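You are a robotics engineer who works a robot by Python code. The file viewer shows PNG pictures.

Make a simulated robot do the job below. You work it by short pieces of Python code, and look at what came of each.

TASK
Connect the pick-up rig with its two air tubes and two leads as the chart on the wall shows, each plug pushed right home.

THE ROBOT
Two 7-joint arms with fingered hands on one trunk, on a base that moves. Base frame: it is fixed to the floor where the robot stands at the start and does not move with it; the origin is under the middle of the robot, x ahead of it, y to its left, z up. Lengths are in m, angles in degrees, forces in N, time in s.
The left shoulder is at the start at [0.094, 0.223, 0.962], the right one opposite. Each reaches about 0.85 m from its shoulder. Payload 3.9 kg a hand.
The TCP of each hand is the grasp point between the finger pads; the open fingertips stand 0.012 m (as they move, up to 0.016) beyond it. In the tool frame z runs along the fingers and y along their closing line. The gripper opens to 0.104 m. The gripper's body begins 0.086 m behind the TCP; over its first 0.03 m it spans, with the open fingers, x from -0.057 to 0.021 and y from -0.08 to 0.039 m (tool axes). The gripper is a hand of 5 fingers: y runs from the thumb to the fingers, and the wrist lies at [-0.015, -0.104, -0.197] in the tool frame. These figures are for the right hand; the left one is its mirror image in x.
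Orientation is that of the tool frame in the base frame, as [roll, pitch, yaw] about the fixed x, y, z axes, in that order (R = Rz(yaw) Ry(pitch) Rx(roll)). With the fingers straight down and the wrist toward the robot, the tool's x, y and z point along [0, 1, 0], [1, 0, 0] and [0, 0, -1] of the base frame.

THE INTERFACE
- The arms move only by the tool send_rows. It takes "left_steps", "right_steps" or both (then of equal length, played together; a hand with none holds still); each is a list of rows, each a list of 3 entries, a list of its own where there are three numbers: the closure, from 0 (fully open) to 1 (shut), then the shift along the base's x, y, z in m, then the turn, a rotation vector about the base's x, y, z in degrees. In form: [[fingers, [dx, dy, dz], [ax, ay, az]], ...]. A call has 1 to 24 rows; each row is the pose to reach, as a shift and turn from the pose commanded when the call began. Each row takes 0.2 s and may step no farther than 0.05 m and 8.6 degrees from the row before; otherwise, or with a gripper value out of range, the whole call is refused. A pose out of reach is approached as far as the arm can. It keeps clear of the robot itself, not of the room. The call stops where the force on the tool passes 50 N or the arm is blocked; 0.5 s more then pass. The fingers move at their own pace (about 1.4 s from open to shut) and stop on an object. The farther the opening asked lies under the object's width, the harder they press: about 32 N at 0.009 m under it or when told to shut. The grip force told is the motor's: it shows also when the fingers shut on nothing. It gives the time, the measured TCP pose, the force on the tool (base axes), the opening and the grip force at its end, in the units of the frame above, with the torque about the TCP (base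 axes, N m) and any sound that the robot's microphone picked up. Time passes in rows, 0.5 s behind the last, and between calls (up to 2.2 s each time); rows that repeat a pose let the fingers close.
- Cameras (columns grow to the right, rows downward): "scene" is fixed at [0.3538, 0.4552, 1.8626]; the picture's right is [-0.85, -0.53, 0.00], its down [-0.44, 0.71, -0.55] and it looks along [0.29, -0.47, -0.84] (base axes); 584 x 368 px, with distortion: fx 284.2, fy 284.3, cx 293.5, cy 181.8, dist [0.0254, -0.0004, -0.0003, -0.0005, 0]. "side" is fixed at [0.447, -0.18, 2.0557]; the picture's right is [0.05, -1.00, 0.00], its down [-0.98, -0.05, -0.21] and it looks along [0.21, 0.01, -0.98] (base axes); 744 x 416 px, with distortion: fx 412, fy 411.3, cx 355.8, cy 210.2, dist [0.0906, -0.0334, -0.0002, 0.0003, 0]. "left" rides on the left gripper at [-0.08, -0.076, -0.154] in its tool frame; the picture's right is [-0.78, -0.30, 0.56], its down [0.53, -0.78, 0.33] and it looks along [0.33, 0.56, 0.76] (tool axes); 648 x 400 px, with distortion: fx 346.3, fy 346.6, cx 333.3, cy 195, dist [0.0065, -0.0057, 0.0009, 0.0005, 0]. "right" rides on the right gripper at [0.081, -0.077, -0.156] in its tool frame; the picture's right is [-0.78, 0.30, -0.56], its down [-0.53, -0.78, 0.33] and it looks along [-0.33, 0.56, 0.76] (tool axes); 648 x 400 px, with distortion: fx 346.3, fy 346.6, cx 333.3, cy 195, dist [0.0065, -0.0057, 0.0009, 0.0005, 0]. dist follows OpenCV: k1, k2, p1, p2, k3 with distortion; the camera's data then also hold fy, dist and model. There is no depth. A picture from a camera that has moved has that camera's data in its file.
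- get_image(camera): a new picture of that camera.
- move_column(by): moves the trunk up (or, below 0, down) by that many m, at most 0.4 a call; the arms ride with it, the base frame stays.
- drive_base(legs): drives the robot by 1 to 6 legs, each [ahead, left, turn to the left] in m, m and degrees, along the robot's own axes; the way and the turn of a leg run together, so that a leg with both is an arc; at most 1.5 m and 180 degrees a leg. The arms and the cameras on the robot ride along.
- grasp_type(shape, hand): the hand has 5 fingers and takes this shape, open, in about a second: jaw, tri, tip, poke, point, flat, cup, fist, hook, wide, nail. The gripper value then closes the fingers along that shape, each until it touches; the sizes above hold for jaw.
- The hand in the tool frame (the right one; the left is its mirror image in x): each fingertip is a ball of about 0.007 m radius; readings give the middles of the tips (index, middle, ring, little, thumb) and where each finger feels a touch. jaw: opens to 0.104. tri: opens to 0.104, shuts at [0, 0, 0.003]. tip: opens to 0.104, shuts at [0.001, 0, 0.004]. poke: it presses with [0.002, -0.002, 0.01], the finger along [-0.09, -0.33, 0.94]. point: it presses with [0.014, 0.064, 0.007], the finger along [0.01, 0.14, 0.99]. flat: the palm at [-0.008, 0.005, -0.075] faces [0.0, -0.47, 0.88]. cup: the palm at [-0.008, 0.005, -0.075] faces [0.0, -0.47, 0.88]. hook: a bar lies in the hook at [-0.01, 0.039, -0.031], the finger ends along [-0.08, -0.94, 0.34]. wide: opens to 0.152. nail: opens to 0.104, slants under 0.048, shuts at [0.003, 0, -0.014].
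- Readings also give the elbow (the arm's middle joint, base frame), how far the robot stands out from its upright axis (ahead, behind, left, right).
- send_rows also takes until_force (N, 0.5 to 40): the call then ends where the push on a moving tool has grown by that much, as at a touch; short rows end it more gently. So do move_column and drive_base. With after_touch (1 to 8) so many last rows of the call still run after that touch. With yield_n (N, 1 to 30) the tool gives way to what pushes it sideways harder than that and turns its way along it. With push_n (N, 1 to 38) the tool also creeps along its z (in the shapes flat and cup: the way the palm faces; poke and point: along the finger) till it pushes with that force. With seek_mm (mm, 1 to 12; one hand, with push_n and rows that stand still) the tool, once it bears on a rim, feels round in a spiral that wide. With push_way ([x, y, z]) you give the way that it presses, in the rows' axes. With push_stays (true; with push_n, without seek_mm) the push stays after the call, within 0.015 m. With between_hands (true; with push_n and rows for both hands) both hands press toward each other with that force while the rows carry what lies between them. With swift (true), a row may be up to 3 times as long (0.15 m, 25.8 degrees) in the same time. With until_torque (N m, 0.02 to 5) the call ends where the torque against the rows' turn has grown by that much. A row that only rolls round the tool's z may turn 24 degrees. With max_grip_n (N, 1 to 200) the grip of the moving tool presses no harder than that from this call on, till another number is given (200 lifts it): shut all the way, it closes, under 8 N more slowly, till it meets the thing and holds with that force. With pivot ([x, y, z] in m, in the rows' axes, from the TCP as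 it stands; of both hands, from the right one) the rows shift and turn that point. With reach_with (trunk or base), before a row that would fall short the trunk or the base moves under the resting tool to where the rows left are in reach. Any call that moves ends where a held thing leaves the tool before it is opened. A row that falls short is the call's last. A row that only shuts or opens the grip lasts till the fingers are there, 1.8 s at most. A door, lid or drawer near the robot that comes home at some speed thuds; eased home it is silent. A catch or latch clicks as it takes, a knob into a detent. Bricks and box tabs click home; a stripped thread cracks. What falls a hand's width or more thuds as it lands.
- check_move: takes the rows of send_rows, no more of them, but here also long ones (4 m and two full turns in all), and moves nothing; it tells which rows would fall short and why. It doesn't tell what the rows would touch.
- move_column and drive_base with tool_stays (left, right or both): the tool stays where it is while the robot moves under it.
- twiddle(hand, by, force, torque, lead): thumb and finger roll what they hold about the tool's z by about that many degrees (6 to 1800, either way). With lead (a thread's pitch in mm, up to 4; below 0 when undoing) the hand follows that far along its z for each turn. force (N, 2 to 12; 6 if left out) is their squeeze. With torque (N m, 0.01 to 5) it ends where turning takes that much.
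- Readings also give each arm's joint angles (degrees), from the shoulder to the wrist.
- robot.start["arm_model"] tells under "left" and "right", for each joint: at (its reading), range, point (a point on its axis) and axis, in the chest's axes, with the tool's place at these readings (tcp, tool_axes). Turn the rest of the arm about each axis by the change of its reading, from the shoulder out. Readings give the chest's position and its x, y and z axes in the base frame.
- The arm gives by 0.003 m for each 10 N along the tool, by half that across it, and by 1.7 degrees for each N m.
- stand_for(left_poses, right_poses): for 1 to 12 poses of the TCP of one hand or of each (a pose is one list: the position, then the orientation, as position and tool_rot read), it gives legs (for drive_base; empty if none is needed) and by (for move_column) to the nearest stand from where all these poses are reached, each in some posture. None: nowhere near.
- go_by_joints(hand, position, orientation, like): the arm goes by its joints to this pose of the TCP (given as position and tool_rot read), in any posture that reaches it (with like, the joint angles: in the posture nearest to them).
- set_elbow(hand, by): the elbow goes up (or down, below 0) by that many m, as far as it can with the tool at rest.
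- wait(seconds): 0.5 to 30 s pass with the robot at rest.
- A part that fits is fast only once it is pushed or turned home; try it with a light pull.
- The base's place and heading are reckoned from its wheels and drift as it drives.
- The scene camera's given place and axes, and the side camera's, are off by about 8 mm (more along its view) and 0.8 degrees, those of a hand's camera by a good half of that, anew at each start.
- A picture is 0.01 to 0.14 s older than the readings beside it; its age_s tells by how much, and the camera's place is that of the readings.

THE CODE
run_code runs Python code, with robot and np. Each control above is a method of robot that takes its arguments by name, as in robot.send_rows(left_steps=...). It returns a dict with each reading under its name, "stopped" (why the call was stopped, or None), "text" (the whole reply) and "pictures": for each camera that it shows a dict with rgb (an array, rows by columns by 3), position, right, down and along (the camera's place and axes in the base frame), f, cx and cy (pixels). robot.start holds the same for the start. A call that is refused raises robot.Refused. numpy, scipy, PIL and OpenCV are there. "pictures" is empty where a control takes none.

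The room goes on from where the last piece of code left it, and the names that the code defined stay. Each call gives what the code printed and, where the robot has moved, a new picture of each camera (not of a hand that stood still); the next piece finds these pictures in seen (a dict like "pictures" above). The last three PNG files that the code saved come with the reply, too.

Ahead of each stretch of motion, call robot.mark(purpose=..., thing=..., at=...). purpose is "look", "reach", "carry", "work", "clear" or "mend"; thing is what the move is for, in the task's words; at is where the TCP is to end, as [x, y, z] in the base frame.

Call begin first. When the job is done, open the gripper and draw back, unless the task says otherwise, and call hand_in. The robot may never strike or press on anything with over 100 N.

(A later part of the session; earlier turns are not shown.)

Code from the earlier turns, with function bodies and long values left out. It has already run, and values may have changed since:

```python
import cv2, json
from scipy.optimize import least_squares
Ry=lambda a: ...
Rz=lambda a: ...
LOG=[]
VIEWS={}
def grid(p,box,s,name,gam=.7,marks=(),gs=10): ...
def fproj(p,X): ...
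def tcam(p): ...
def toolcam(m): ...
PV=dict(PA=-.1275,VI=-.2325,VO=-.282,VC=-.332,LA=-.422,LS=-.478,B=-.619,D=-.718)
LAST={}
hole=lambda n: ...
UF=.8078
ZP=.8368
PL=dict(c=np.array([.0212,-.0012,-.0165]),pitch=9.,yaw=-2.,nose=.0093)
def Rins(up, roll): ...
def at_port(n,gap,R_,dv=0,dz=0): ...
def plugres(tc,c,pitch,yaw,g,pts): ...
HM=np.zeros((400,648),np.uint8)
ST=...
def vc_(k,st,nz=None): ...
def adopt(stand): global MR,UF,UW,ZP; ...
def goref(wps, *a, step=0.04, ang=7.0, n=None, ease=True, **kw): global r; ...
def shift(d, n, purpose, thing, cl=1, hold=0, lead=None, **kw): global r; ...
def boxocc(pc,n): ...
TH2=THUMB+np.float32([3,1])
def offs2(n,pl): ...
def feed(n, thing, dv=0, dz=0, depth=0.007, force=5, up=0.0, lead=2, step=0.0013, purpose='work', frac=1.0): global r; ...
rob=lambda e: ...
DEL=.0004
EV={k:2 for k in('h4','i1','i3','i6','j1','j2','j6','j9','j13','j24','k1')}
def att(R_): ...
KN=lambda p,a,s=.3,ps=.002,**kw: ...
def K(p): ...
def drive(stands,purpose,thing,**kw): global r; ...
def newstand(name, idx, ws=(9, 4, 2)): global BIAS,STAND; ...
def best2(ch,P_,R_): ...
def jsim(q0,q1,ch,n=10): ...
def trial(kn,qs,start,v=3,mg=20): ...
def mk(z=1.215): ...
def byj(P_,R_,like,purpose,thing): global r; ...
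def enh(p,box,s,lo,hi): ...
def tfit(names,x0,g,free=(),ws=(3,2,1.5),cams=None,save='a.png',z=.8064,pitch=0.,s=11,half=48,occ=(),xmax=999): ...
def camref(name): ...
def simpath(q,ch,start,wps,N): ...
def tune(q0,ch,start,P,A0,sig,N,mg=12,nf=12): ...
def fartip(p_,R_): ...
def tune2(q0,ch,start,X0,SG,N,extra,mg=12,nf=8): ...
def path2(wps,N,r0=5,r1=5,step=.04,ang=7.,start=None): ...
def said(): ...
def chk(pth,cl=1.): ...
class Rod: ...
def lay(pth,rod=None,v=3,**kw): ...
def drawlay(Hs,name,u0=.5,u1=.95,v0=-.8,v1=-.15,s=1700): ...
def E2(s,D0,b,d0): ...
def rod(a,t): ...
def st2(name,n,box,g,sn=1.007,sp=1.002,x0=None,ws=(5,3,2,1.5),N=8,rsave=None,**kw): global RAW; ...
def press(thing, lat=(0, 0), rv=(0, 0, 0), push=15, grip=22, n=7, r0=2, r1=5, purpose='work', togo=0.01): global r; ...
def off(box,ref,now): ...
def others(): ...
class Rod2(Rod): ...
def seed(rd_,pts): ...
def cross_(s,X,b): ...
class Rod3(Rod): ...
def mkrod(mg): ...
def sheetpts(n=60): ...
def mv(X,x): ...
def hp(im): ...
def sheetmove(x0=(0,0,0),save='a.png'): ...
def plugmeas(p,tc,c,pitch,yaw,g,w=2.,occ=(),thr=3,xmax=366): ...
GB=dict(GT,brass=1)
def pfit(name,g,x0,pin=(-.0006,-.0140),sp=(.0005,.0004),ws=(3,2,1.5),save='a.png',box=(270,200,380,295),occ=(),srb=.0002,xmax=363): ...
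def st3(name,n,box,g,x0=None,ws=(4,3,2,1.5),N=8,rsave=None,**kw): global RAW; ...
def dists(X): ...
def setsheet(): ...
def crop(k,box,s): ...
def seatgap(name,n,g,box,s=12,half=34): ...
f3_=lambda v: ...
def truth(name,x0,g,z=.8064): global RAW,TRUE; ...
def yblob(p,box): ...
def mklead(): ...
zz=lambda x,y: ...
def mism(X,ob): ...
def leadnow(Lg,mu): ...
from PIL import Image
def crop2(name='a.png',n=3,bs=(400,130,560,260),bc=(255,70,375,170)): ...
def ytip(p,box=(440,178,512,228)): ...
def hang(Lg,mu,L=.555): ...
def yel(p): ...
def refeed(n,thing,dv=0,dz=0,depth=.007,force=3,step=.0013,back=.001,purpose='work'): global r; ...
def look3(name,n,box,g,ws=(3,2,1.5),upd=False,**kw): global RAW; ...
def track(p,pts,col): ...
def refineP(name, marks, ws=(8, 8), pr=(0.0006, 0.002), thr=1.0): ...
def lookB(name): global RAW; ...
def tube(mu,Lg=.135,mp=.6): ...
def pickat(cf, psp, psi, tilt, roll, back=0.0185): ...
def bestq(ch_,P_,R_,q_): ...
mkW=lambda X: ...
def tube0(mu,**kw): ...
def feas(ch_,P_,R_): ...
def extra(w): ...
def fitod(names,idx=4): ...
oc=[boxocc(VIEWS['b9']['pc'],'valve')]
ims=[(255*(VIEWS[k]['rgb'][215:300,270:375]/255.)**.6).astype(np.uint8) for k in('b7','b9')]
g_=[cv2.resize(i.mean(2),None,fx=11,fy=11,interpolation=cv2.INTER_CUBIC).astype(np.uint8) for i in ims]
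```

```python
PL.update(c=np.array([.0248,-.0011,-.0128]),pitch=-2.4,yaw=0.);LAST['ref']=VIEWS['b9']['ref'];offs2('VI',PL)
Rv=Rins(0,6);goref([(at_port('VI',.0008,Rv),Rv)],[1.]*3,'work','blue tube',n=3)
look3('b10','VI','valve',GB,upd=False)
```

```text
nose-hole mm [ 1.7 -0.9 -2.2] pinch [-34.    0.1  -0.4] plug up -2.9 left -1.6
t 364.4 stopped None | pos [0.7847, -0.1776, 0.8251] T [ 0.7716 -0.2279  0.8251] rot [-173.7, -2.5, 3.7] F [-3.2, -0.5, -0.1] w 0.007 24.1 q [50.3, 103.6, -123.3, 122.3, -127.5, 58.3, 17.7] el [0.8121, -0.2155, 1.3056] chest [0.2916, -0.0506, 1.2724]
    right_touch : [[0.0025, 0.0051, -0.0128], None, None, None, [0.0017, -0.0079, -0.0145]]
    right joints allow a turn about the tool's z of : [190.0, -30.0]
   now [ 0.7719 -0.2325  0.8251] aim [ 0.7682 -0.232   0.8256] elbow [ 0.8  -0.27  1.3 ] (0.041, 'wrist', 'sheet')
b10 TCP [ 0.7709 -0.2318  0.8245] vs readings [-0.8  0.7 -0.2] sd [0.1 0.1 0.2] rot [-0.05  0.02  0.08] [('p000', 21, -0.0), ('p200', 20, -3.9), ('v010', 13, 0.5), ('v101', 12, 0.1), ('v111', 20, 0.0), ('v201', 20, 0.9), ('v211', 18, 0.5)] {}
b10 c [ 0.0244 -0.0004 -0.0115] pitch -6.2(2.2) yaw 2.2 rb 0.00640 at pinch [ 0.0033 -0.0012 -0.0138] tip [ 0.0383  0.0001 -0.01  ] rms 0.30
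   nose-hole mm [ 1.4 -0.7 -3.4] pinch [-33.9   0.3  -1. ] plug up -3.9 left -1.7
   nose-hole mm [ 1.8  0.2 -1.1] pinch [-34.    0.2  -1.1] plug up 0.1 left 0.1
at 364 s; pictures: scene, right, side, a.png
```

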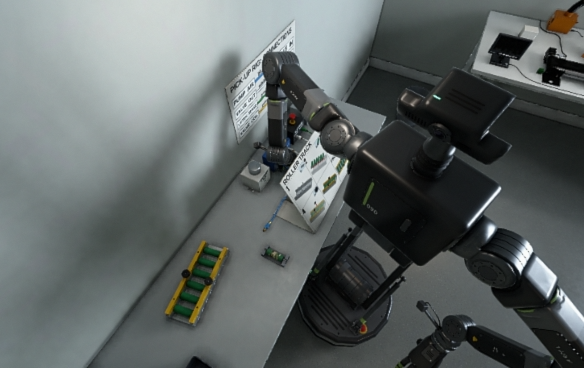

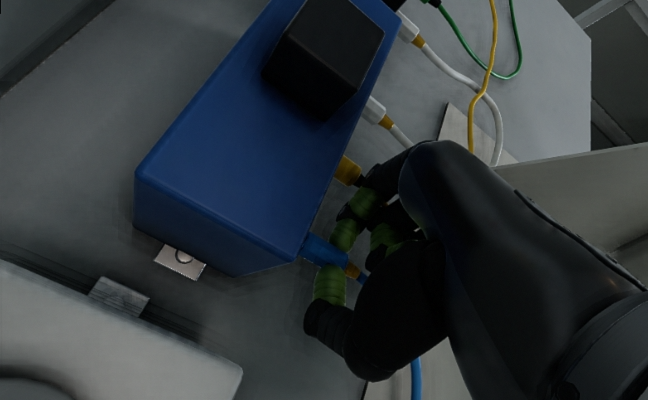

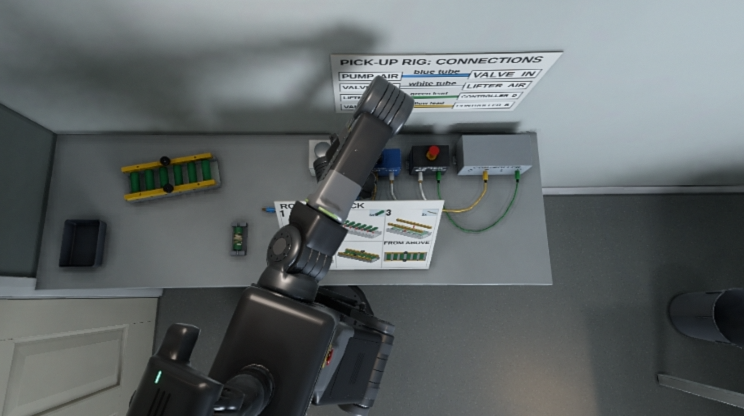

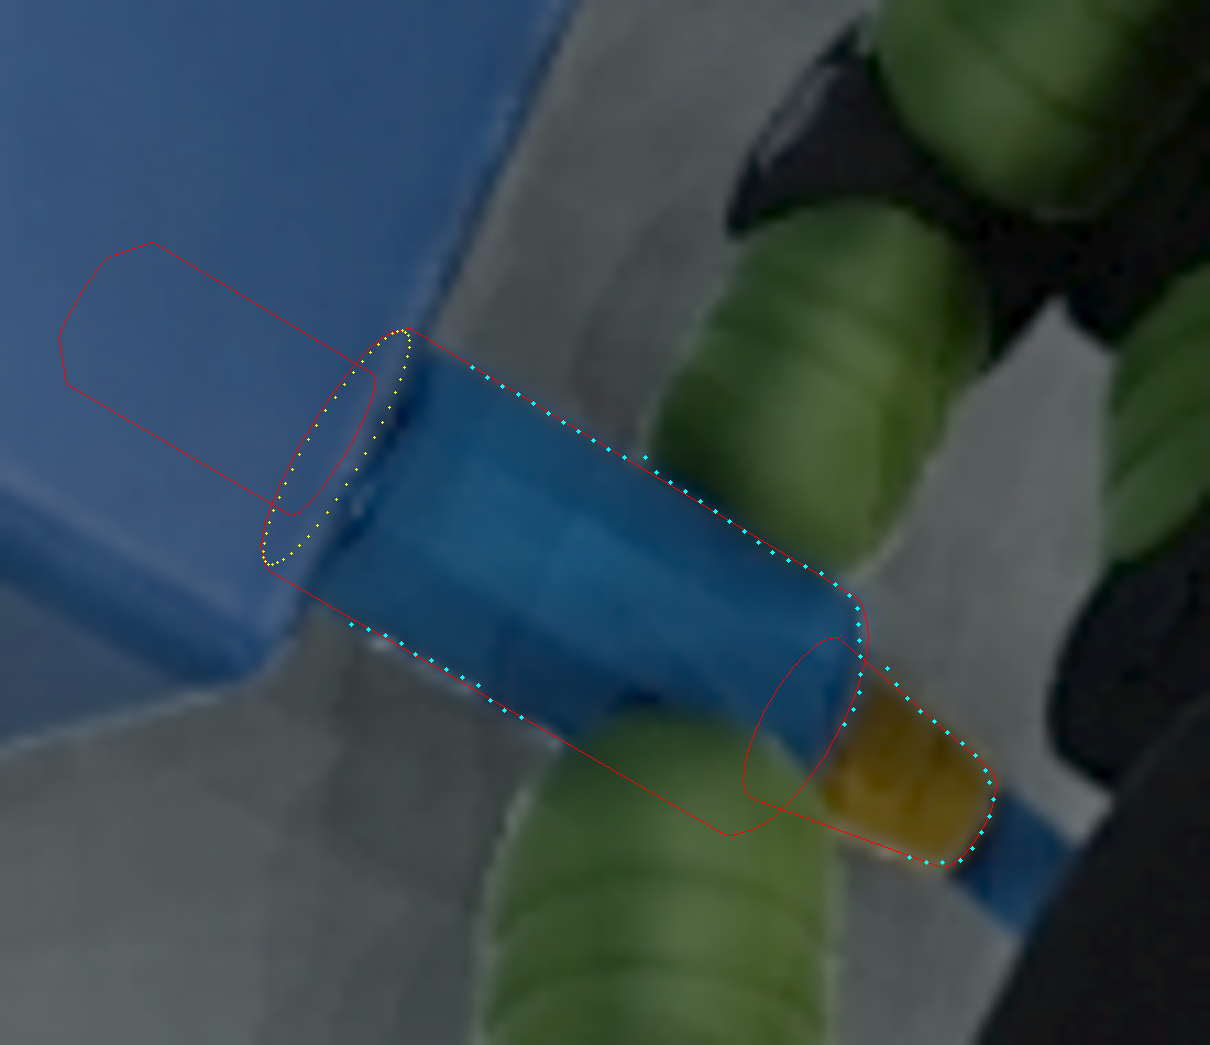

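```python
shift([-.007,0,.0012],2,'work','blue tube')
look3('b11','VI','valve',GB,upd=False)
def difffit(k,ref='b3',TR_=(np.array([.0233,-.0003,-.0121]),-3.6,-1.0),box='valve',g=GB,x0=None):
    oc=[boxocc(VIEWS[k]['pc'],box)];x0=np.r_[.0245,-.001,-.013,-2,0] if x0 is None else x0
    a=pfit(ref,g,x0,pin=(-.0006,-.0138),occ=oc,ws=(4,3,2,1.5),save=None);b=pfit(k,g,x0,pin=(-.0006,-.0138),occ=oc,ws=(4,3,2,1.5),save=None)
    o=dict(c=TR_[0]+b['c']-a['c'],pitch=TR_[1]+b['pitch']-a['pitch'],yaw=TR_[2]+b['yaw']-a['yaw'],nose=a['nose']);print('   diff',o['c'].round(4),round(o['pitch'],1),round(o['yaw'],1));return o
for k in('b6','b7','b8','b11'):
    o=difffit(k);LAST['ref']=VIEWS[k]['ref'];offs2('VI',o)
```

```text
t 365.0 stopped None | pos [0.7771, -0.1773, 0.8261] T [ 0.764  -0.2271  0.8261] rot [-173.7, -2.3, 3.6] F [1.0, 0.3, -0.3] w 0.007 24.0 q [50.0, 103.9, -123.5, 123.7, -128.5, 58.7, 19.0] el [0.811, -0.215, 1.3054] chest [0.292, -0.0505, 1.2724]
    right_touch : [[0.0026, 0.0048, -0.0121], None, None, None, [0.0028, -0.0072, -0.014]]
    right joints allow a turn about the tool's z of : [190.0, -30.0]
   F table [ 1.   0.2 -0.3] []
b11 TCP [ 0.7646 -0.232   0.8268] vs readings [0.1 0.  0.7] sd [0.1 0.1 0.2] rot [-0.06 -0.05  0.11] [('p000', 21, 0.1), ('p200', 20, -4.9), ('v010', 12, 0.7), ('v101', 17, 0.1), ('v111', 17, 0.1), ('v201', 20, 0.6), ('v211', 20, -0.1)] {}
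b11 c [ 0.0241 -0.0018 -0.0132] pitch -1.4(0.9) yaw -1.5 rb 0.00640 at pinch [ 0.0033 -0.0013 -0.0137] tip [ 0.0381 -0.0022 -0.0128] rms 0.31
   nose-hole mm [-5.2  1.1  1.9] pinch [-40.3   0.2   1.2] plug up 1.2 left 1.5
   nose-hole mm [-4.5  0.   1.2] pinch [-40.3   0.    1.2] plug up 0.0 left 0.0
b3 c [ 0.0236 -0.0009 -0.0133] pitch -1.7(0.8) yaw -1.8 rb 0.00665 at pinch [ 0.0033 -0.0002 -0.0139] tip [ 0.0375 -0.0013 -0.0129] rms 0.22
b6 c [ 0.0246 -0.0016 -0.0136] pitch 0.3(0.9) yaw -1.6 rb 0.00642 at pinch [ 0.0033 -0.001  -0.0135] tip [ 0.0386 -0.002  -0.0137] rms 0.30
   diff [ 0.0243 -0.001  -0.0125] -1.7 -0.8
   nose-hole mm [-10.    3.7  -2.1] pinch [-45.2   1.1  -1.2] plug up -1.5 left 4.2
b3 c [ 0.0236 -0.0009 -0.0134] pitch -1.5(0.8) yaw -1.7 rb 0.00665 at pinch [ 0.0033 -0.0003 -0.0139] tip [ 0.0376 -0.0013 -0.013 ] rms 0.21
b7 c [ 0.0246 -0.0015 -0.0138] pitch 0.7(0.9) yaw -1.2 rb 0.00636 at pinch [ 0.0033 -0.001  -0.0136] tip [ 0.0385 -0.0018 -0.014 ] rms 0.31
   diff [ 0.0243 -0.0009 -0.0126] -1.4 -0.5
   nose-hole mm [-5.1 -2.  -2.3] pinch [-40.4  -1.7  -0.9] plug up -2.2 left -0.6
b3 c [ 0.0237 -0.0005 -0.0127] pitch -3.5(1.7) yaw -0.7 rb 0.00667 at pinch [ 0.0033 -0.0003 -0.0139] tip [ 0.0377 -0.0007 -0.0118] rms 0.20
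b8 c [ 0.0245 -0.0007 -0.0118] pitch -4.9(2.1) yaw 1.0 rb 0.00639 at pinch [ 0.0033 -0.0011 -0.0136] tip [ 0.0384 -0.0005 -0.0106] rms 0.29
   diff [ 0.0241 -0.0005 -0.0112] -5.0 0.7
   nose-hole mm [ 0.9 -1.4 -3.2] pinch [-33.9  -0.2   0.1] plug up -5.5 left -2.0
b3 c [ 0.0236 -0.0008 -0.0133] pitch -1.6(0.8) yaw -1.7 rb 0.00665 at pinch [ 0.0033 -0.0002 -0.0139] tip [ 0.0376 -0.0013 -0.0129] rms 0.23
b11 c [ 0.024  -0.0017 -0.013 ] pitch -1.5(0.9) yaw -1.5 rb 0.00640 at pinch [ 0.0033 -0.0012 -0.0135] tip [ 0.038  -0.0021 -0.0126] rms 0.30
   diff [ 0.0237 -0.0012 -0.0118] -3.5 -0.8
   nose-hole mm [-5.5  0.5 -0.1] pinch [-40.2  -0.1   0.5] plug up -1.0 left 0.9
at 365 s; pictures: scene, right, side, a.png
```

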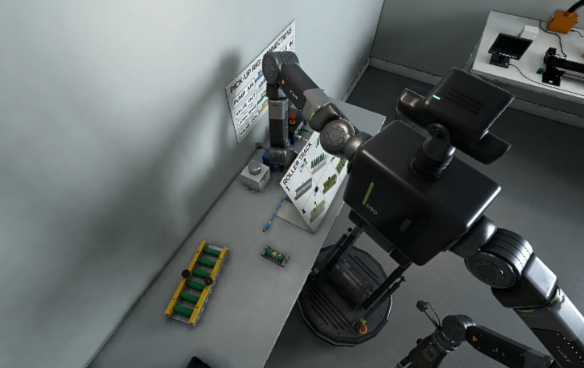

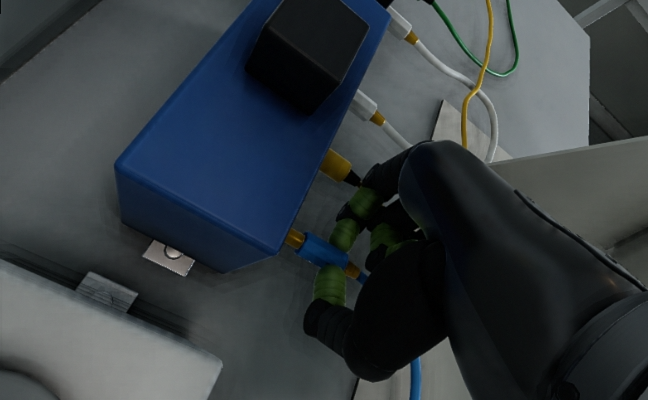

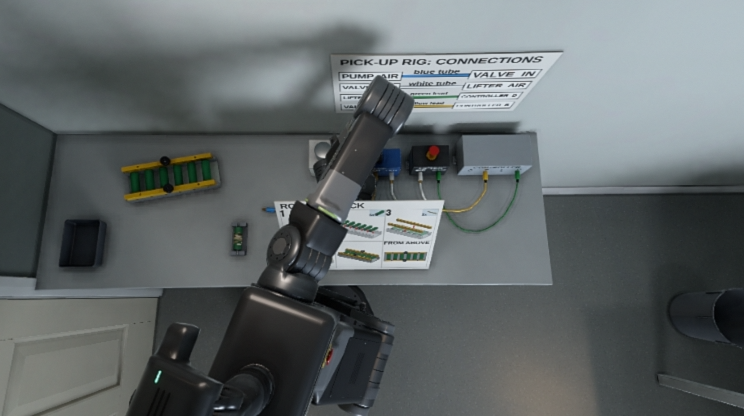

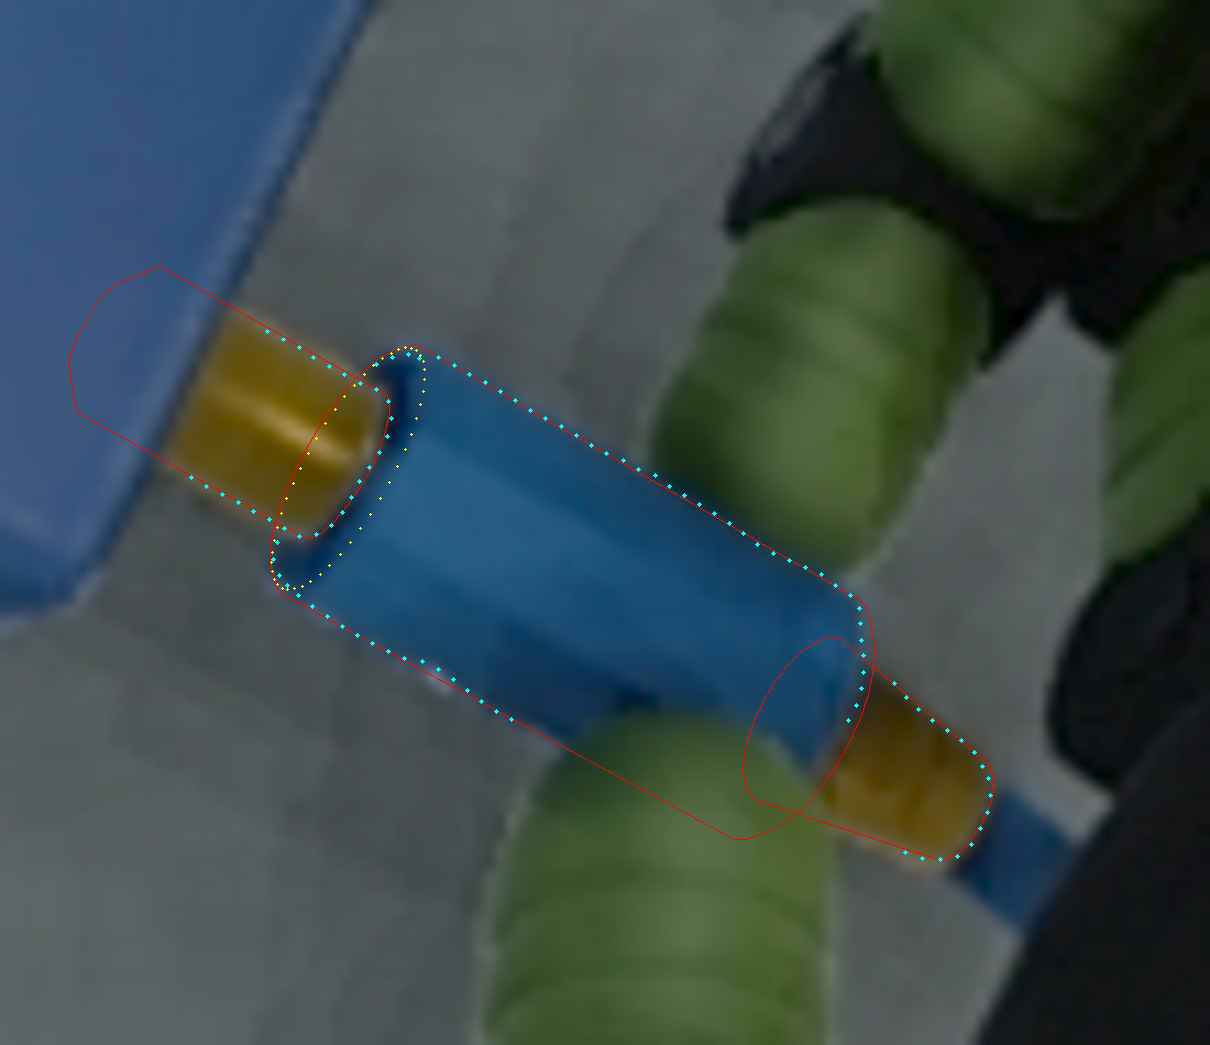

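```python
PL.update(c=np.array([.0238,-.0012,-.0122]),pitch=-2.8,yaw=-.8);LAST['ref']=VIEWS['b11']['ref'];offs2('VI',PL)
feed('VI','blue tube',depth=.010,force=3,lead=2,step=.0015,frac=0)
look3('b12','VI','valve',GB,upd=False)
```

```text
nose-hole mm [-5.4  0.4  0.5] pinch [-40.2  -0.1   0.7] plug up -0.3 left 0.9
   rows 2 q [  49.  104. -121.  121. -126.   58.   15.] el [ 0.8  -0.28  1.31] (0.042, 'wrist', 'sheet') (0.01, 'hand', 'valve') miss 0.000
t 366.8 stopped stopped in row 6 (right hand): the force on the tool changed by as much as was asked; the commanded pose now lies on the row's line, as far along as the tool got | pos [0.7842, -0.1777, 0.8266] T [ 0.7711 -0.228   0.8266] rot [-173.7, -2.5, 3.6] F [-2.0, -0.1, 0.4] w 0.0069 23.6 q [49.8, 104.1, -122.8, 122.7, -127.5, 58.4, 17.5] el [0.8096, -0.2143, 1.3075] chest [0.2916, -0.0505, 1.2724]
    right_touch : [[0.0033, 0.0046, -0.0122], None, None, None, [0.0032, -0.0088, -0.0143]]
    right joints allow a turn about the tool's z of : [190.0, -30.0]
    stopped in row 6 (right hand) : the force on the tool changed by as much as was asked; the commanded pose now lies on the row's line, as far along as the tool got
   rows 10 F table [-2.   0.   0.4] []
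b12 TCP [ 0.7703 -0.2324  0.8267] vs readings [-1.1  0.3  0.1] sd [0.1 0.1 0.2] rot [-0.05 -0.06  0.09] [('p000', 21, 0.1), ('p200', 20, -4.3), ('v010', 12, 0.7), ('v101', 12, 0.2), ('v111', 19, -0.0), ('v201', 20, 0.5), ('v211', 20, 0.0)] {}
b12 c [ 0.0248  0.     -0.0113] pitch -6.2(2.6) yaw 4.5 rb 0.00640 at pinch [ 0.0033 -0.0016 -0.0136] tip [ 0.0387  0.0011 -0.0098] rms 0.32
   nose-hole mm [ 1.3 -2.3 -1.4] pinch [-34.3   0.2   1.1] plug up -4.1 left -4.0
   nose-hole mm [0.3 0.  0.5] pinch [-34.5  -0.5   0.6] plug up -0.2 left 0.8
at 367 s; pictures: scene, right, side, a.png
```

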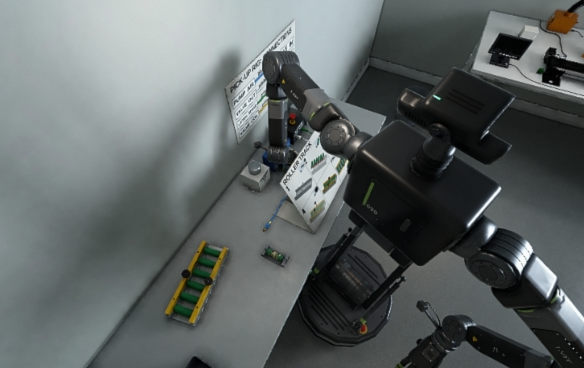

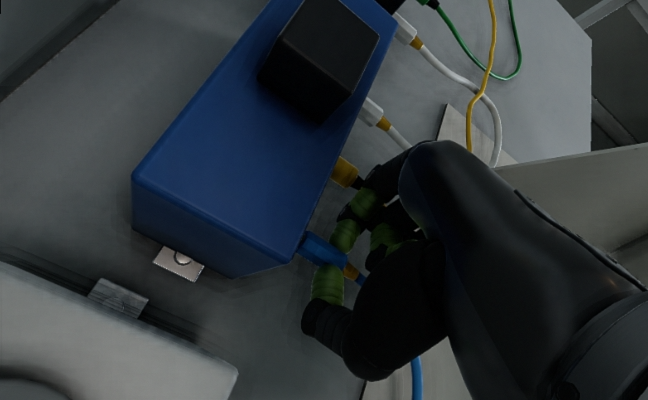

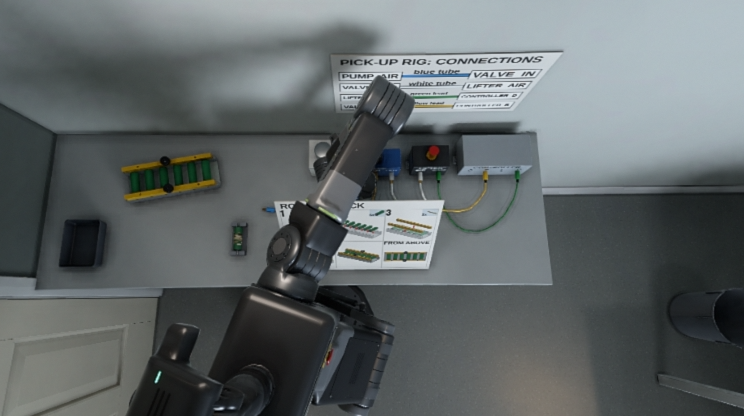

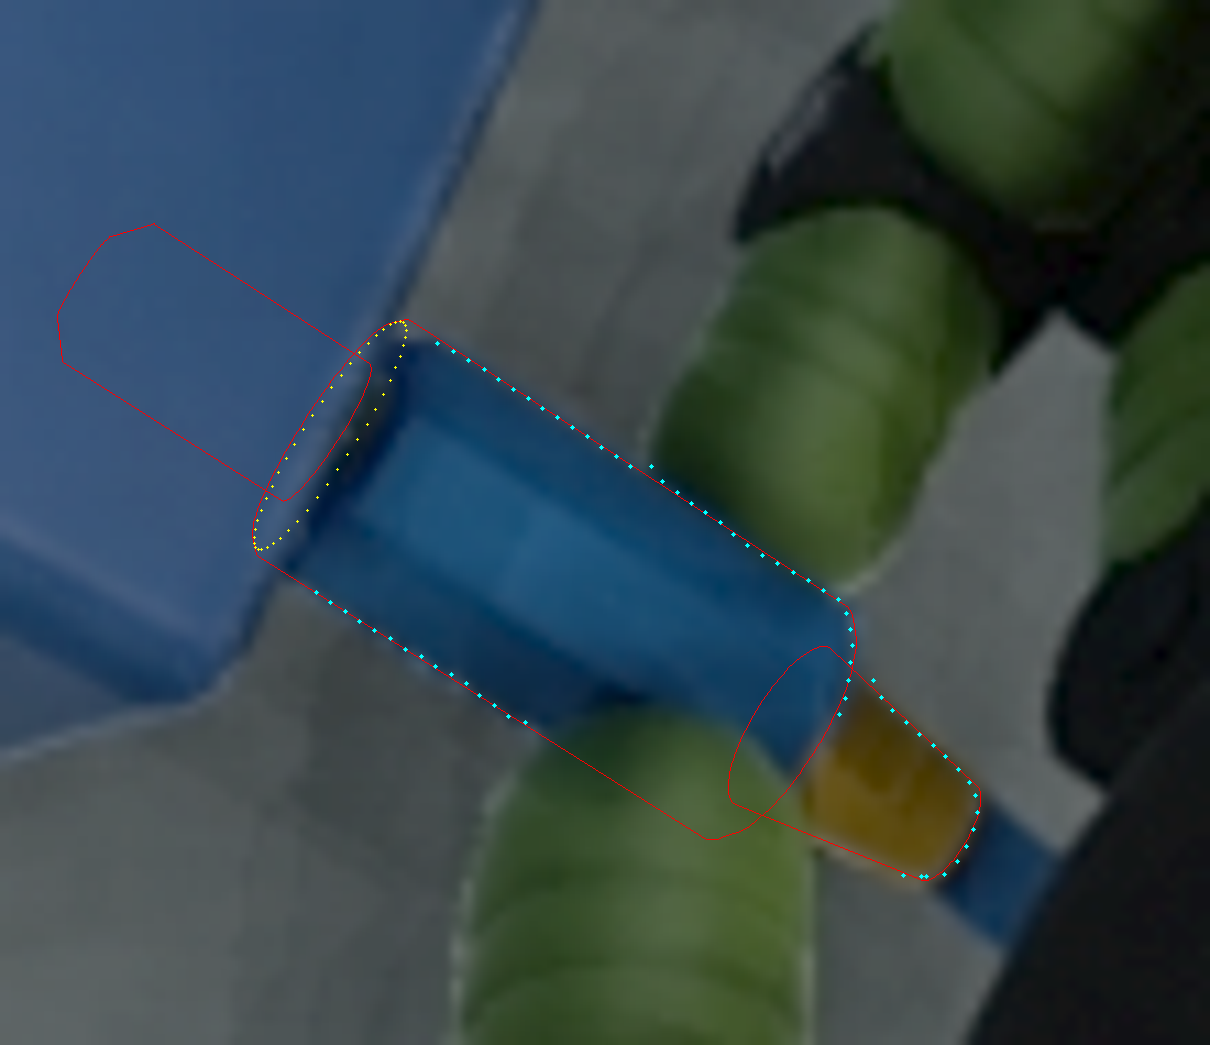

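```python
cand=[]
for k,p in VIEWS.items():
    try:
        pc=p.get('pc')
        if pc is None:continue
        h=hole('VI');d=pc['position']-h;uv=fproj(pc,h)[0]
        if d[0]<-.02 and 0<uv[0]<648 and 0<uv[1]<400 and (h-pc['position'])@pc['along']>0:cand.append((k,np.linalg.norm(d).round(3),round(-d[0]/np.linalg.norm(d),2),uv.round(0),bool(HM[int(uv[1]),int(uv[0])])))
    except Exception as e:pass
print(cand);print(list(VIEWS.keys()));print(list(ST['nz'].keys()),EV);print(DEL)
```

```text
[('p1', np.float64(0.501), np.float64(0.06), array([424.,  97.]), False), ('p2', np.float64(0.496), np.float64(0.35), array([508., 180.]), True), ('p3', np.float64(0.496), np.float64(0.35), array([508., 180.]), True), ('b1', np.float64(0.55), np.float64(0.04), array([532., 156.]), False)]
['g0', 'g1', 'g2', 'g3', 'g4', 'g5', 'm1', 'm2', 'm3', 'n1', 'tmp', 'n2', 'n3', 'n4', 'n5', 'n6', 'n7', 'n8', 'n9', 'n10', 'n11', 'n12', 'h1', 'h2', 'h3', 'h4', 'i1', 'i2', 'i3', 'i4', 'i5', 'i6', 'j1', 'j2', 'j3', 'j4', 'j5', 'j6', 'j7', 'j8', 'j9', 'j10', 'j11', 'j12', 'j13', 'j14', 'j15', 'j16', 'j17', 'j18', 'j19', 'j20', 'j21', 'j22', 'j23', 'j24', 'k1', 'k2', 'k3', 'k4', 'k5', 'k6', 'k7', 'k8', 'm4', 'p1', 'p2', 'p3', 'w1', 'w2', 'w3', 'w4', 'w5', 'w6', 'w7', 'w8', 'w9', 'w10', 'w11', 'w12', 'w13', 'w14', 'w15', 'w16', 'w17', 'w18', 'w19', 'w20', 'w21', 'w22', 'w23', 'y1', 'y2', 'y3', 'y4', 'y5', 'y6', 'w11b', 'w10b', 'y6b', 'y7', 'y8', 'y9', 'y10', 'y11', 'y12', 'y13', 'y14', 'y15', 'y16', 'y17', 'y18', 'y19', 'y20', 'y21', 'b0', 'b1', 'b2', 'b3', 'b4', 'b5', 'b6', 'b7', 'b8', 'b9', 'b10', 'b11', 'b12']
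['h4', 'i1', 'i3', 'i6', 'j1', 'j2', 'j6', 'j9', 'j13', 'j24', 'k1', 'm4', 'p1', 'p3', 'w8', 'w9', 'w10', 'w11', 'w12', 'w13', 'w14', 'w15', 'w18', 'w19', 'w20', 'w21', 'w22', 'w23', 'y1', 'y6', 'w11b', 'w10b', 'y6b', 'y7', 'y8', 'y9', 'y10', 'y11', 'y12', 'y13', 'y16', 'y17', 'y18', 'y19', 'y20', 'y21', 'b0', 'b1', 'b5', 'b6', 'b7', 'b8', 'b9', 'b10', 'b11', 'b12'] {'h4': 2, 'i1': 2, 'i3': 2, 'i6': 2, 'j1': 2, 'j2': 2, 'j6': 2, 'j9': 2, 'j13': 2, 'j24': 2, 'k1': 2, 'm4': 2, 'p1': 3, 'p3': 3}
0.000401120099029196
at 367 s; pictures: none, as the robot has not moved
```

```python
def camof(k):
    p=VIEWS[k]
    if k in EV and k in ST['nz']:return vc_(k,ST)
    return p.get('pc') or tcam(p)
cand=[]
for k,p in VIEWS.items():
    try:pc=camof(k)
    except Exception as e:continue
    h=hole('VI');d=pc['position']-h;uv=fproj(pc,h)[0]
    if d[0]<-.01 and 0<uv[0]<648 and 0<uv[1]<400 and (h-pc['position'])@pc['along']>0:cand.append((k,float(np.linalg.norm(d).round(3)),round(-d[0]/np.linalg.norm(d),2),uv.round(0).tolist(),bool(HM[int(uv[1]),int(uv[0])]),k in EV))
for c_ in cand:print(c_)
def face(k,v0=-.37,v1=-.07,z0=.80,z1=.89,s=4000,u=UF):
    pc=camof(k);vv,zz=np.meshgrid(np.arange(v1,v0,-1/s),np.arange(z1,z0,-1/s));uv=fproj(pc,np.c_[np.full(vv.size,u),vv.ravel(),zz.ravel()]).reshape(*vv.shape,2).astype(np.float32)
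    im=cv2.remap((255*(VIEWS[k]['rgb']/255.)**.7).astype(np.uint8),uv[...,0],uv[...,1],cv2.INTER_CUBIC)
    for n in PV:
        if v0<PV[n]<v1:cv2.circle(im,(int((v1-PV[n])*s),int((z1-ZP)*s)),int(.004*s),(255,0,0),1)
    cv2.putText(im,k,(5,20),0,.7,(255,255,0),2);return im
ks=[c_[0] for c_ in sorted(cand,key=lambda c_:c_[1]/c_[2]) if not c_[4]][:4];print(ks)
Image.fromarray(np.vstack([face(k) for k in ks])).save('a.png')
```

```text
('g0', 0.586, np.float64(0.17), [414.0, 386.0], False, False)
('g1', 0.455, np.float64(0.22), [561.0, 397.0], True, False)
('g2', 0.425, np.float64(0.22), [631.0, 378.0], True, False)
('g5', 0.625, np.float64(0.11), [478.0, 362.0], True, False)
('n11', 0.533, np.float64(0.06), [574.0, 280.0], True, False)
('n12', 0.705, np.float64(0.07), [538.0, 314.0], True, False)
('h1', 0.723, np.float64(0.05), [129.0, 375.0], False, False)
('h2', 0.724, np.float64(0.05), [129.0, 375.0], False, False)
('p1', 0.501, np.float64(0.06), [424.0, 98.0], False, True)
('p2', 0.496, np.float64(0.35), [508.0, 180.0], True, False)
('p3', 0.496, np.float64(0.36), [508.0, 180.0], True, True)
('y5', 0.663, np.float64(0.09), [315.0, 291.0], True, False)
('b1', 0.55, np.float64(0.04), [532.0, 156.0], False, False)
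['g0', 'p1', 'b1', 'h1']
at 367 s; pictures: a.png
```

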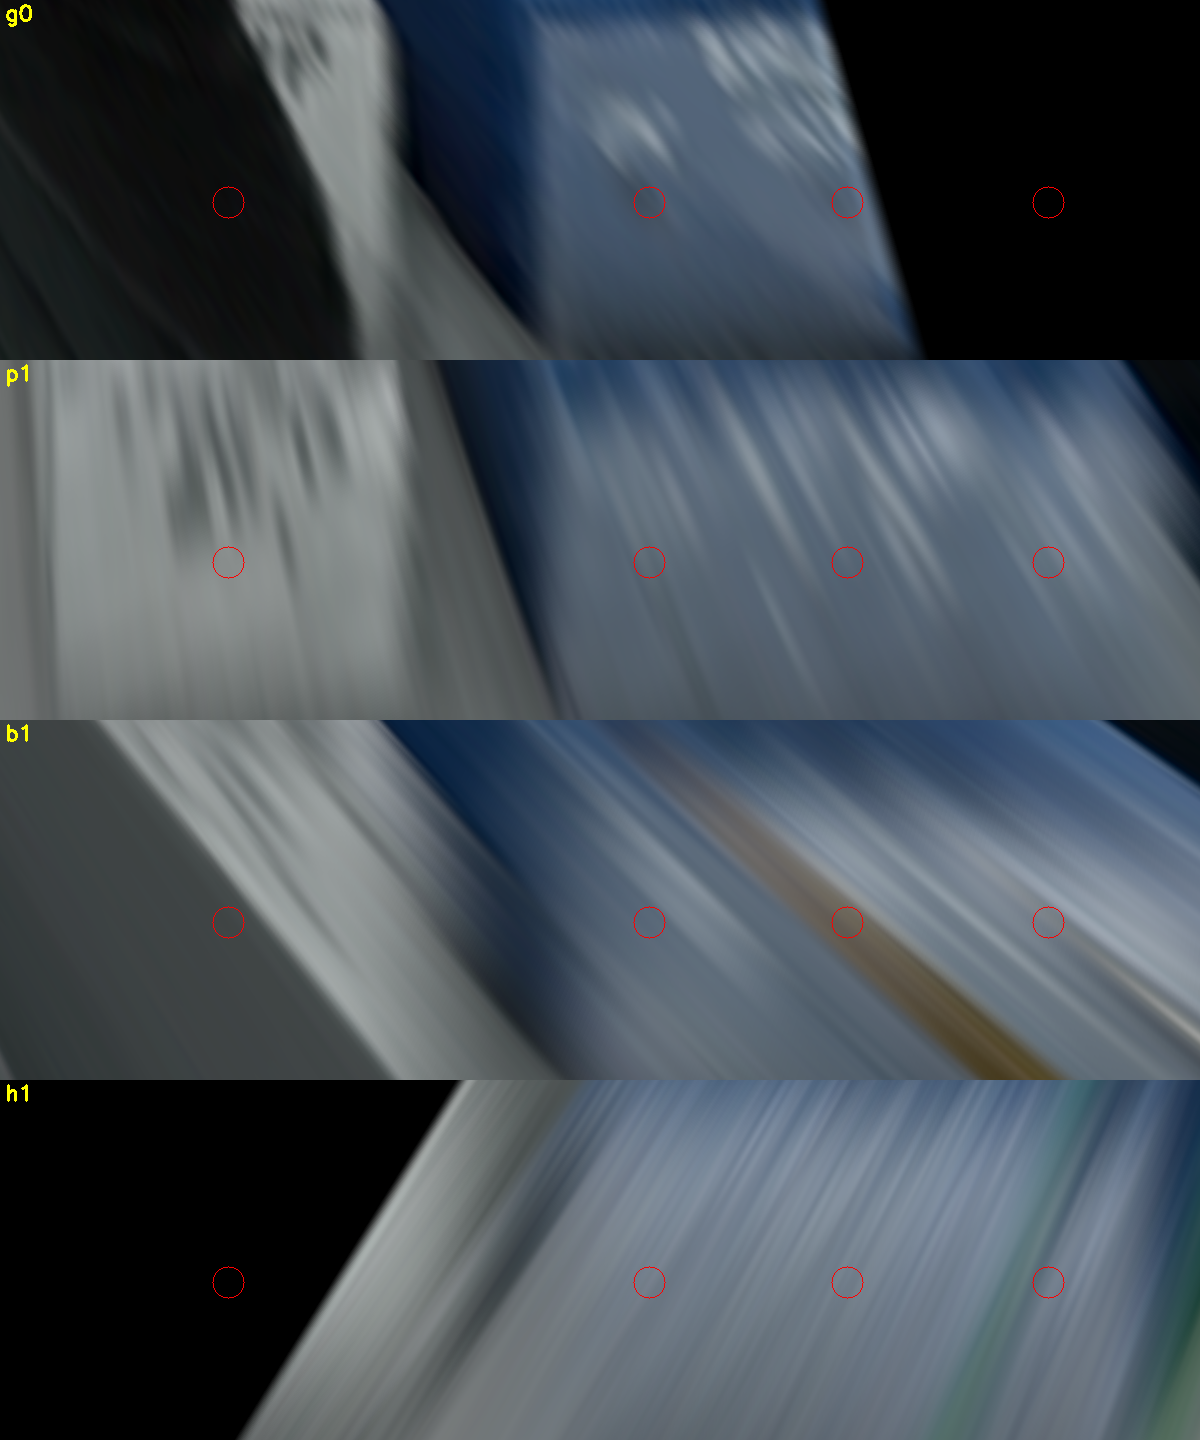

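```python
o=difffit('b12',ref='b11',TR_=(PL['c'].copy(),PL['pitch'],PL['yaw']));LAST['ref']=VIEWS['b12']['ref'];offs2('VI',o)
press('blue tube',rv=(0,0,3.4),r0=0,r1=4,push=3,grip=24,n=5,togo=.002)
look3('b13','VI','valve',GB,upd=False);o=difffit('b13',ref='b11',TR_=(PL['c'].copy(),PL['pitch'],PL['yaw']));offs2('VI',o)
```

```text
b11 c [ 0.0244 -0.0009 -0.0115] pitch -5.6(2.1) yaw 0.8 rb 0.00644 at pinch [ 0.0033 -0.0012 -0.0136] tip [ 0.0383 -0.0007 -0.0101] rms 0.26
b12 c [ 0.0247  0.0001 -0.0111] pitch -6.2(2.6) yaw 4.5 rb 0.00641 at pinch [ 0.0033 -0.0015 -0.0135] tip [ 0.0386  0.0012 -0.0096] rms 0.31
   diff [ 0.0241 -0.0001 -0.0118] -3.4 2.9
   nose-hole mm [ 0.6 -1.9 -0.2] pinch [-34.4  -0.2   0.5] plug up -1.2 left -2.8
   end clearance (0.015, 'hand', 'valve') [3, 3, 6]
t 368.2 stopped None | pos [0.7843, -0.1781, 0.8267] T [ 0.7712 -0.2284  0.8267] rot [-173.8, -2.4, 7.1] F [-2.1, -1.3, 0.1] w 0.0069 23.7 q [49.1, 103.9, -122.9, 123.4, -130.4, 58.8, 16.8] el [0.8119, -0.2114, 1.305] chest [0.2917, -0.0505, 1.2724]
    right_touch : [[0.0023, 0.0049, -0.0118], None, None, None, [0.0025, -0.008, -0.0139]]
    right joints allow a turn about the tool's z of : [200.0, -30.0]
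   F table [-2.2 -1.2  0.1] moved [ 0.1 -0.4  0.1]
    []
b13 TCP [ 0.7702 -0.2324  0.827 ] vs readings [-1.3  0.7  0.5] sd [0.1 0.1 0.2] rot [-0.08 -0.04  0.04] [('p001', 17, -0.1), ('v010', 12, 0.8), ('v101', 14, 0.3), ('v111', 18, 0.2), ('v201', 20, 0.5), ('v211', 20, 0.5)] {}
b13 c [ 0.0245 -0.0006 -0.0135] pitch -0.2(0.9) yaw 2.7 rb 0.00634 at pinch [ 0.0033 -0.0016 -0.0136] tip [ 0.0384  0.     -0.0135] rms 0.35
   nose-hole mm [0.8 0.6 2.6] pinch [-34.6   0.3   1.3] plug up 2.0 left 0.6
   nose-hole mm [0.1 2.2 0.7] pinch [-34.6  -0.4   0.9] plug up -0.2 left 4.3
b11 c [ 0.0241 -0.0017 -0.0131] pitch -1.3(0.9) yaw -1.3 rb 0.00640 at pinch [ 0.0033 -0.0012 -0.0135] tip [ 0.038  -0.002  -0.0127] rms 0.30
b13 c [ 0.0244 -0.0005 -0.0133] pitch -0.3(0.9) yaw 2.7 rb 0.00635 at pinch [ 0.0033 -0.0015 -0.0134] tip [ 0.0384  0.0002 -0.0132] rms 0.34
   diff [ 0.0241 -0.     -0.0124] -1.8 3.2
   nose-hole mm [0.5 0.  1. ] pinch [-34.6  -0.1   0.8] plug up 0.4 left 0.2
at 368 s; pictures: scene, right, side, a.png
```

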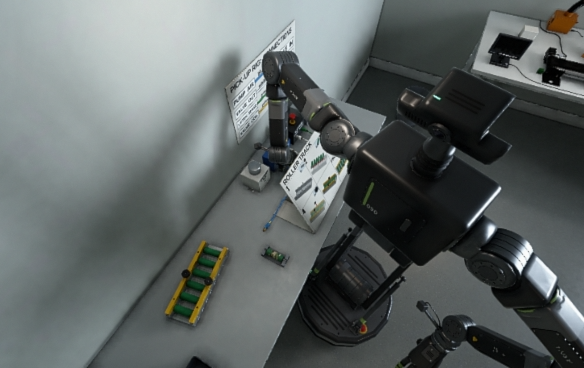

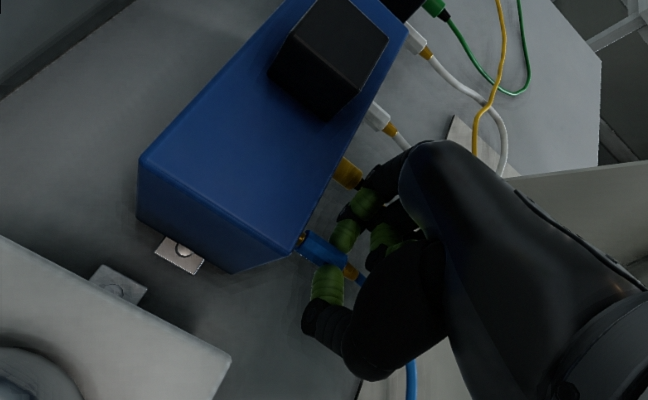

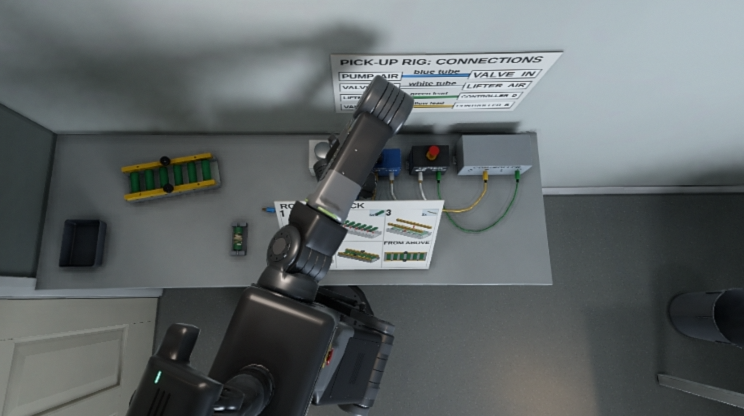

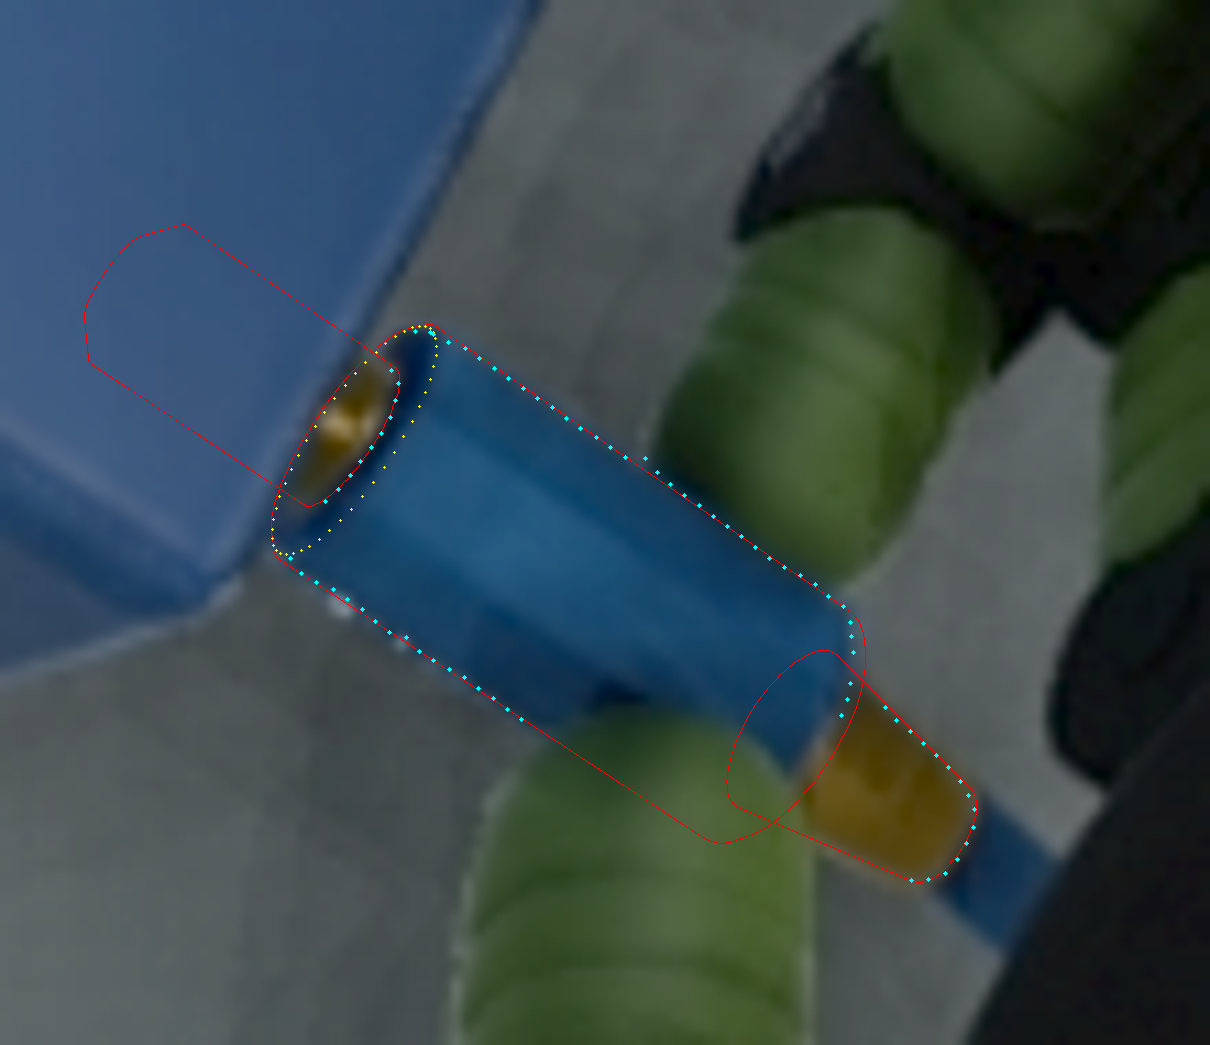

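```python
for L in LOG:
    if L['time']>359 or 203<L['time']<209 or 229<L['time']<234:print(L['time'],L['right_force'],L.get('right_mean force'),L['right_ft_torque'],L['right_fingertips'][0],L['right_fingertips'][4])
oc=[boxocc(VIEWS['b9']['pc'],'valve')]
for k in('b7','b8','b9','b10','b11','b12','b13'):
    p=VIEWS[k];tc=toolcam(MR);g=dict(GB);g['rb']=.0064;x=np.r_[.0245,-.001,-.0125,0.]
    for w in(4,2,1.5):
        pts=plugmeas(p,tc,x[:3],-2.5,x[3]*1000,g,w,occ=(TH2,)+tuple(oc),xmax=363)
        def res(x):
            a_=Rz(x[3]*1000)@Ry(-2.5)@[1,0,0];q=x[:3]+a_*(.0033-x[0])/a_[0];return np.r_[rob(plugres(tc,x[:3],-2.5,x[3]*1000,g,pts)/.4)/2,(q[2]+.0136)/.00005]
        x=least_squares(res,x,x_scale=.001).x
    LAST['ref']=p['ref'];print(k,x.round(4),end='');offs2('VI',dict(c=x[:3],pitch=-2.5,yaw=x[3]*1000,nose=.014))
grid(VIEWS['b13'],(290,120,430,260),8,'a.png',gam=.5)
```

```text
205.2 [-2.2, 1.1, 0.0] None [0.01, -0.03, 0.08] [0.004, 0.0098, -0.0142] [0.0018, -0.013, -0.0152]
206.9 [-13.0, -3.5, 0.0] [-11.99, -1.75, 0.06] [0.02, -0.2, -0.07] [0.004, 0.0098, -0.0142] [0.0005, -0.0134, -0.0146]
208.4 [-17.8, -0.4, 1.5] [-14.53, -0.75, 0.98] [0.0, -0.24, -0.06] [0.0032, 0.0098, -0.0143] [0.0011, -0.0114, -0.0163]
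231.4 [0.2, -0.9, 0.0] None [-0.02, 0.0, 0.0] [0.0041, 0.0089, -0.0132] [0.0029, -0.0132, -0.0149]
233.4 [-15.0, -2.9, -0.1] [-11.56, -2.4, -0.55] [0.05, -0.24, -0.06] [0.0026, 0.0102, -0.0127] [0.001, -0.0116, -0.0158]
359.7 [0.8, 0.5, -0.7] None [-0.01, 0.01, -0.02] [0.004, 0.0094, -0.0142] [0.0029, -0.0127, -0.0158]
360.7 [0.3, -0.4, -0.5] None [0.0, -0.03, 0.0] [0.004, 0.0094, -0.0142] [0.0029, -0.0127, -0.0158]
362.5 [-2.5, -0.5, -1.0] None [0.02, -0.02, -0.01] [0.004, 0.0094, -0.0142] [0.002, -0.0131, -0.0153]
363.5 [-5.0, -1.0, 0.1] [-5.17, -0.74, 0.27] [0.02, -0.11, -0.05] [0.004, 0.0094, -0.0142] [0.002, -0.0131, -0.0153]
364.4 [-3.2, -0.5, -0.1] None [0.02, -0.05, -0.04] [0.004, 0.0094, -0.0142] [0.0027, -0.0125, -0.015]
365.0 [1.0, 0.3, -0.3] None [0.01, -0.01, -0.04] [0.004, 0.0094, -0.0142] [0.0027, -0.0125, -0.015]
366.8 [-2.0, -0.1, 0.4] None [-0.04, -0.01, -0.04] [0.004, 0.0094, -0.0142] [0.0039, -0.0129, -0.013]
368.2 [-2.1, -1.3, 0.1] None [0.04, -0.04, -0.03] [0.004, 0.0094, -0.0142] [0.0033, -0.0125, -0.0141]
b7 [ 0.025  -0.0007 -0.0127  0.0009]   nose-hole mm [-4.4 -2.6 -2.6] pinch [-40.3  -1.4  -0.4] plug up -3.5 left -1.9
b8 [ 0.0246 -0.0012 -0.0127 -0.0001]   nose-hole mm [ 1.5 -0.8 -1.1] pinch [-34.    0.1   0.7] plug up -2.9 left -1.5
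b9 [ 0.0244 -0.0009 -0.0127  0.0002]   nose-hole mm [ 1.3 -1.1 -2.3] pinch [-34.1   0.   -0.5] plug up -3.0 left -1.8
b10 [ 0.0244 -0.001  -0.0127  0.0004]   nose-hole mm [ 1.4  0.1 -1.2] pinch [-34.    0.2  -1.2] plug up -0.0 left -0.3
b11 [ 0.0245 -0.0014 -0.0127 -0.0005]   nose-hole mm [-4.8  0.5  1.1] pinch [-40.2   0.2   1.1] plug up -0.0 left 0.6
b12 [ 0.0249 -0.0006 -0.0127  0.0027]   nose-hole mm [ 1.4 -1.5  0.9] pinch [-34.5   0.2   1.1] plug up -0.2 left -2.7
b13 [ 0.0249 -0.0001 -0.0127  0.004 ]   nose-hole mm [ 1.3 -0.   1.1] pinch [-34.6   0.3   1.4] plug up -0.5 left -0.5
at 368 s; pictures: a.png
```

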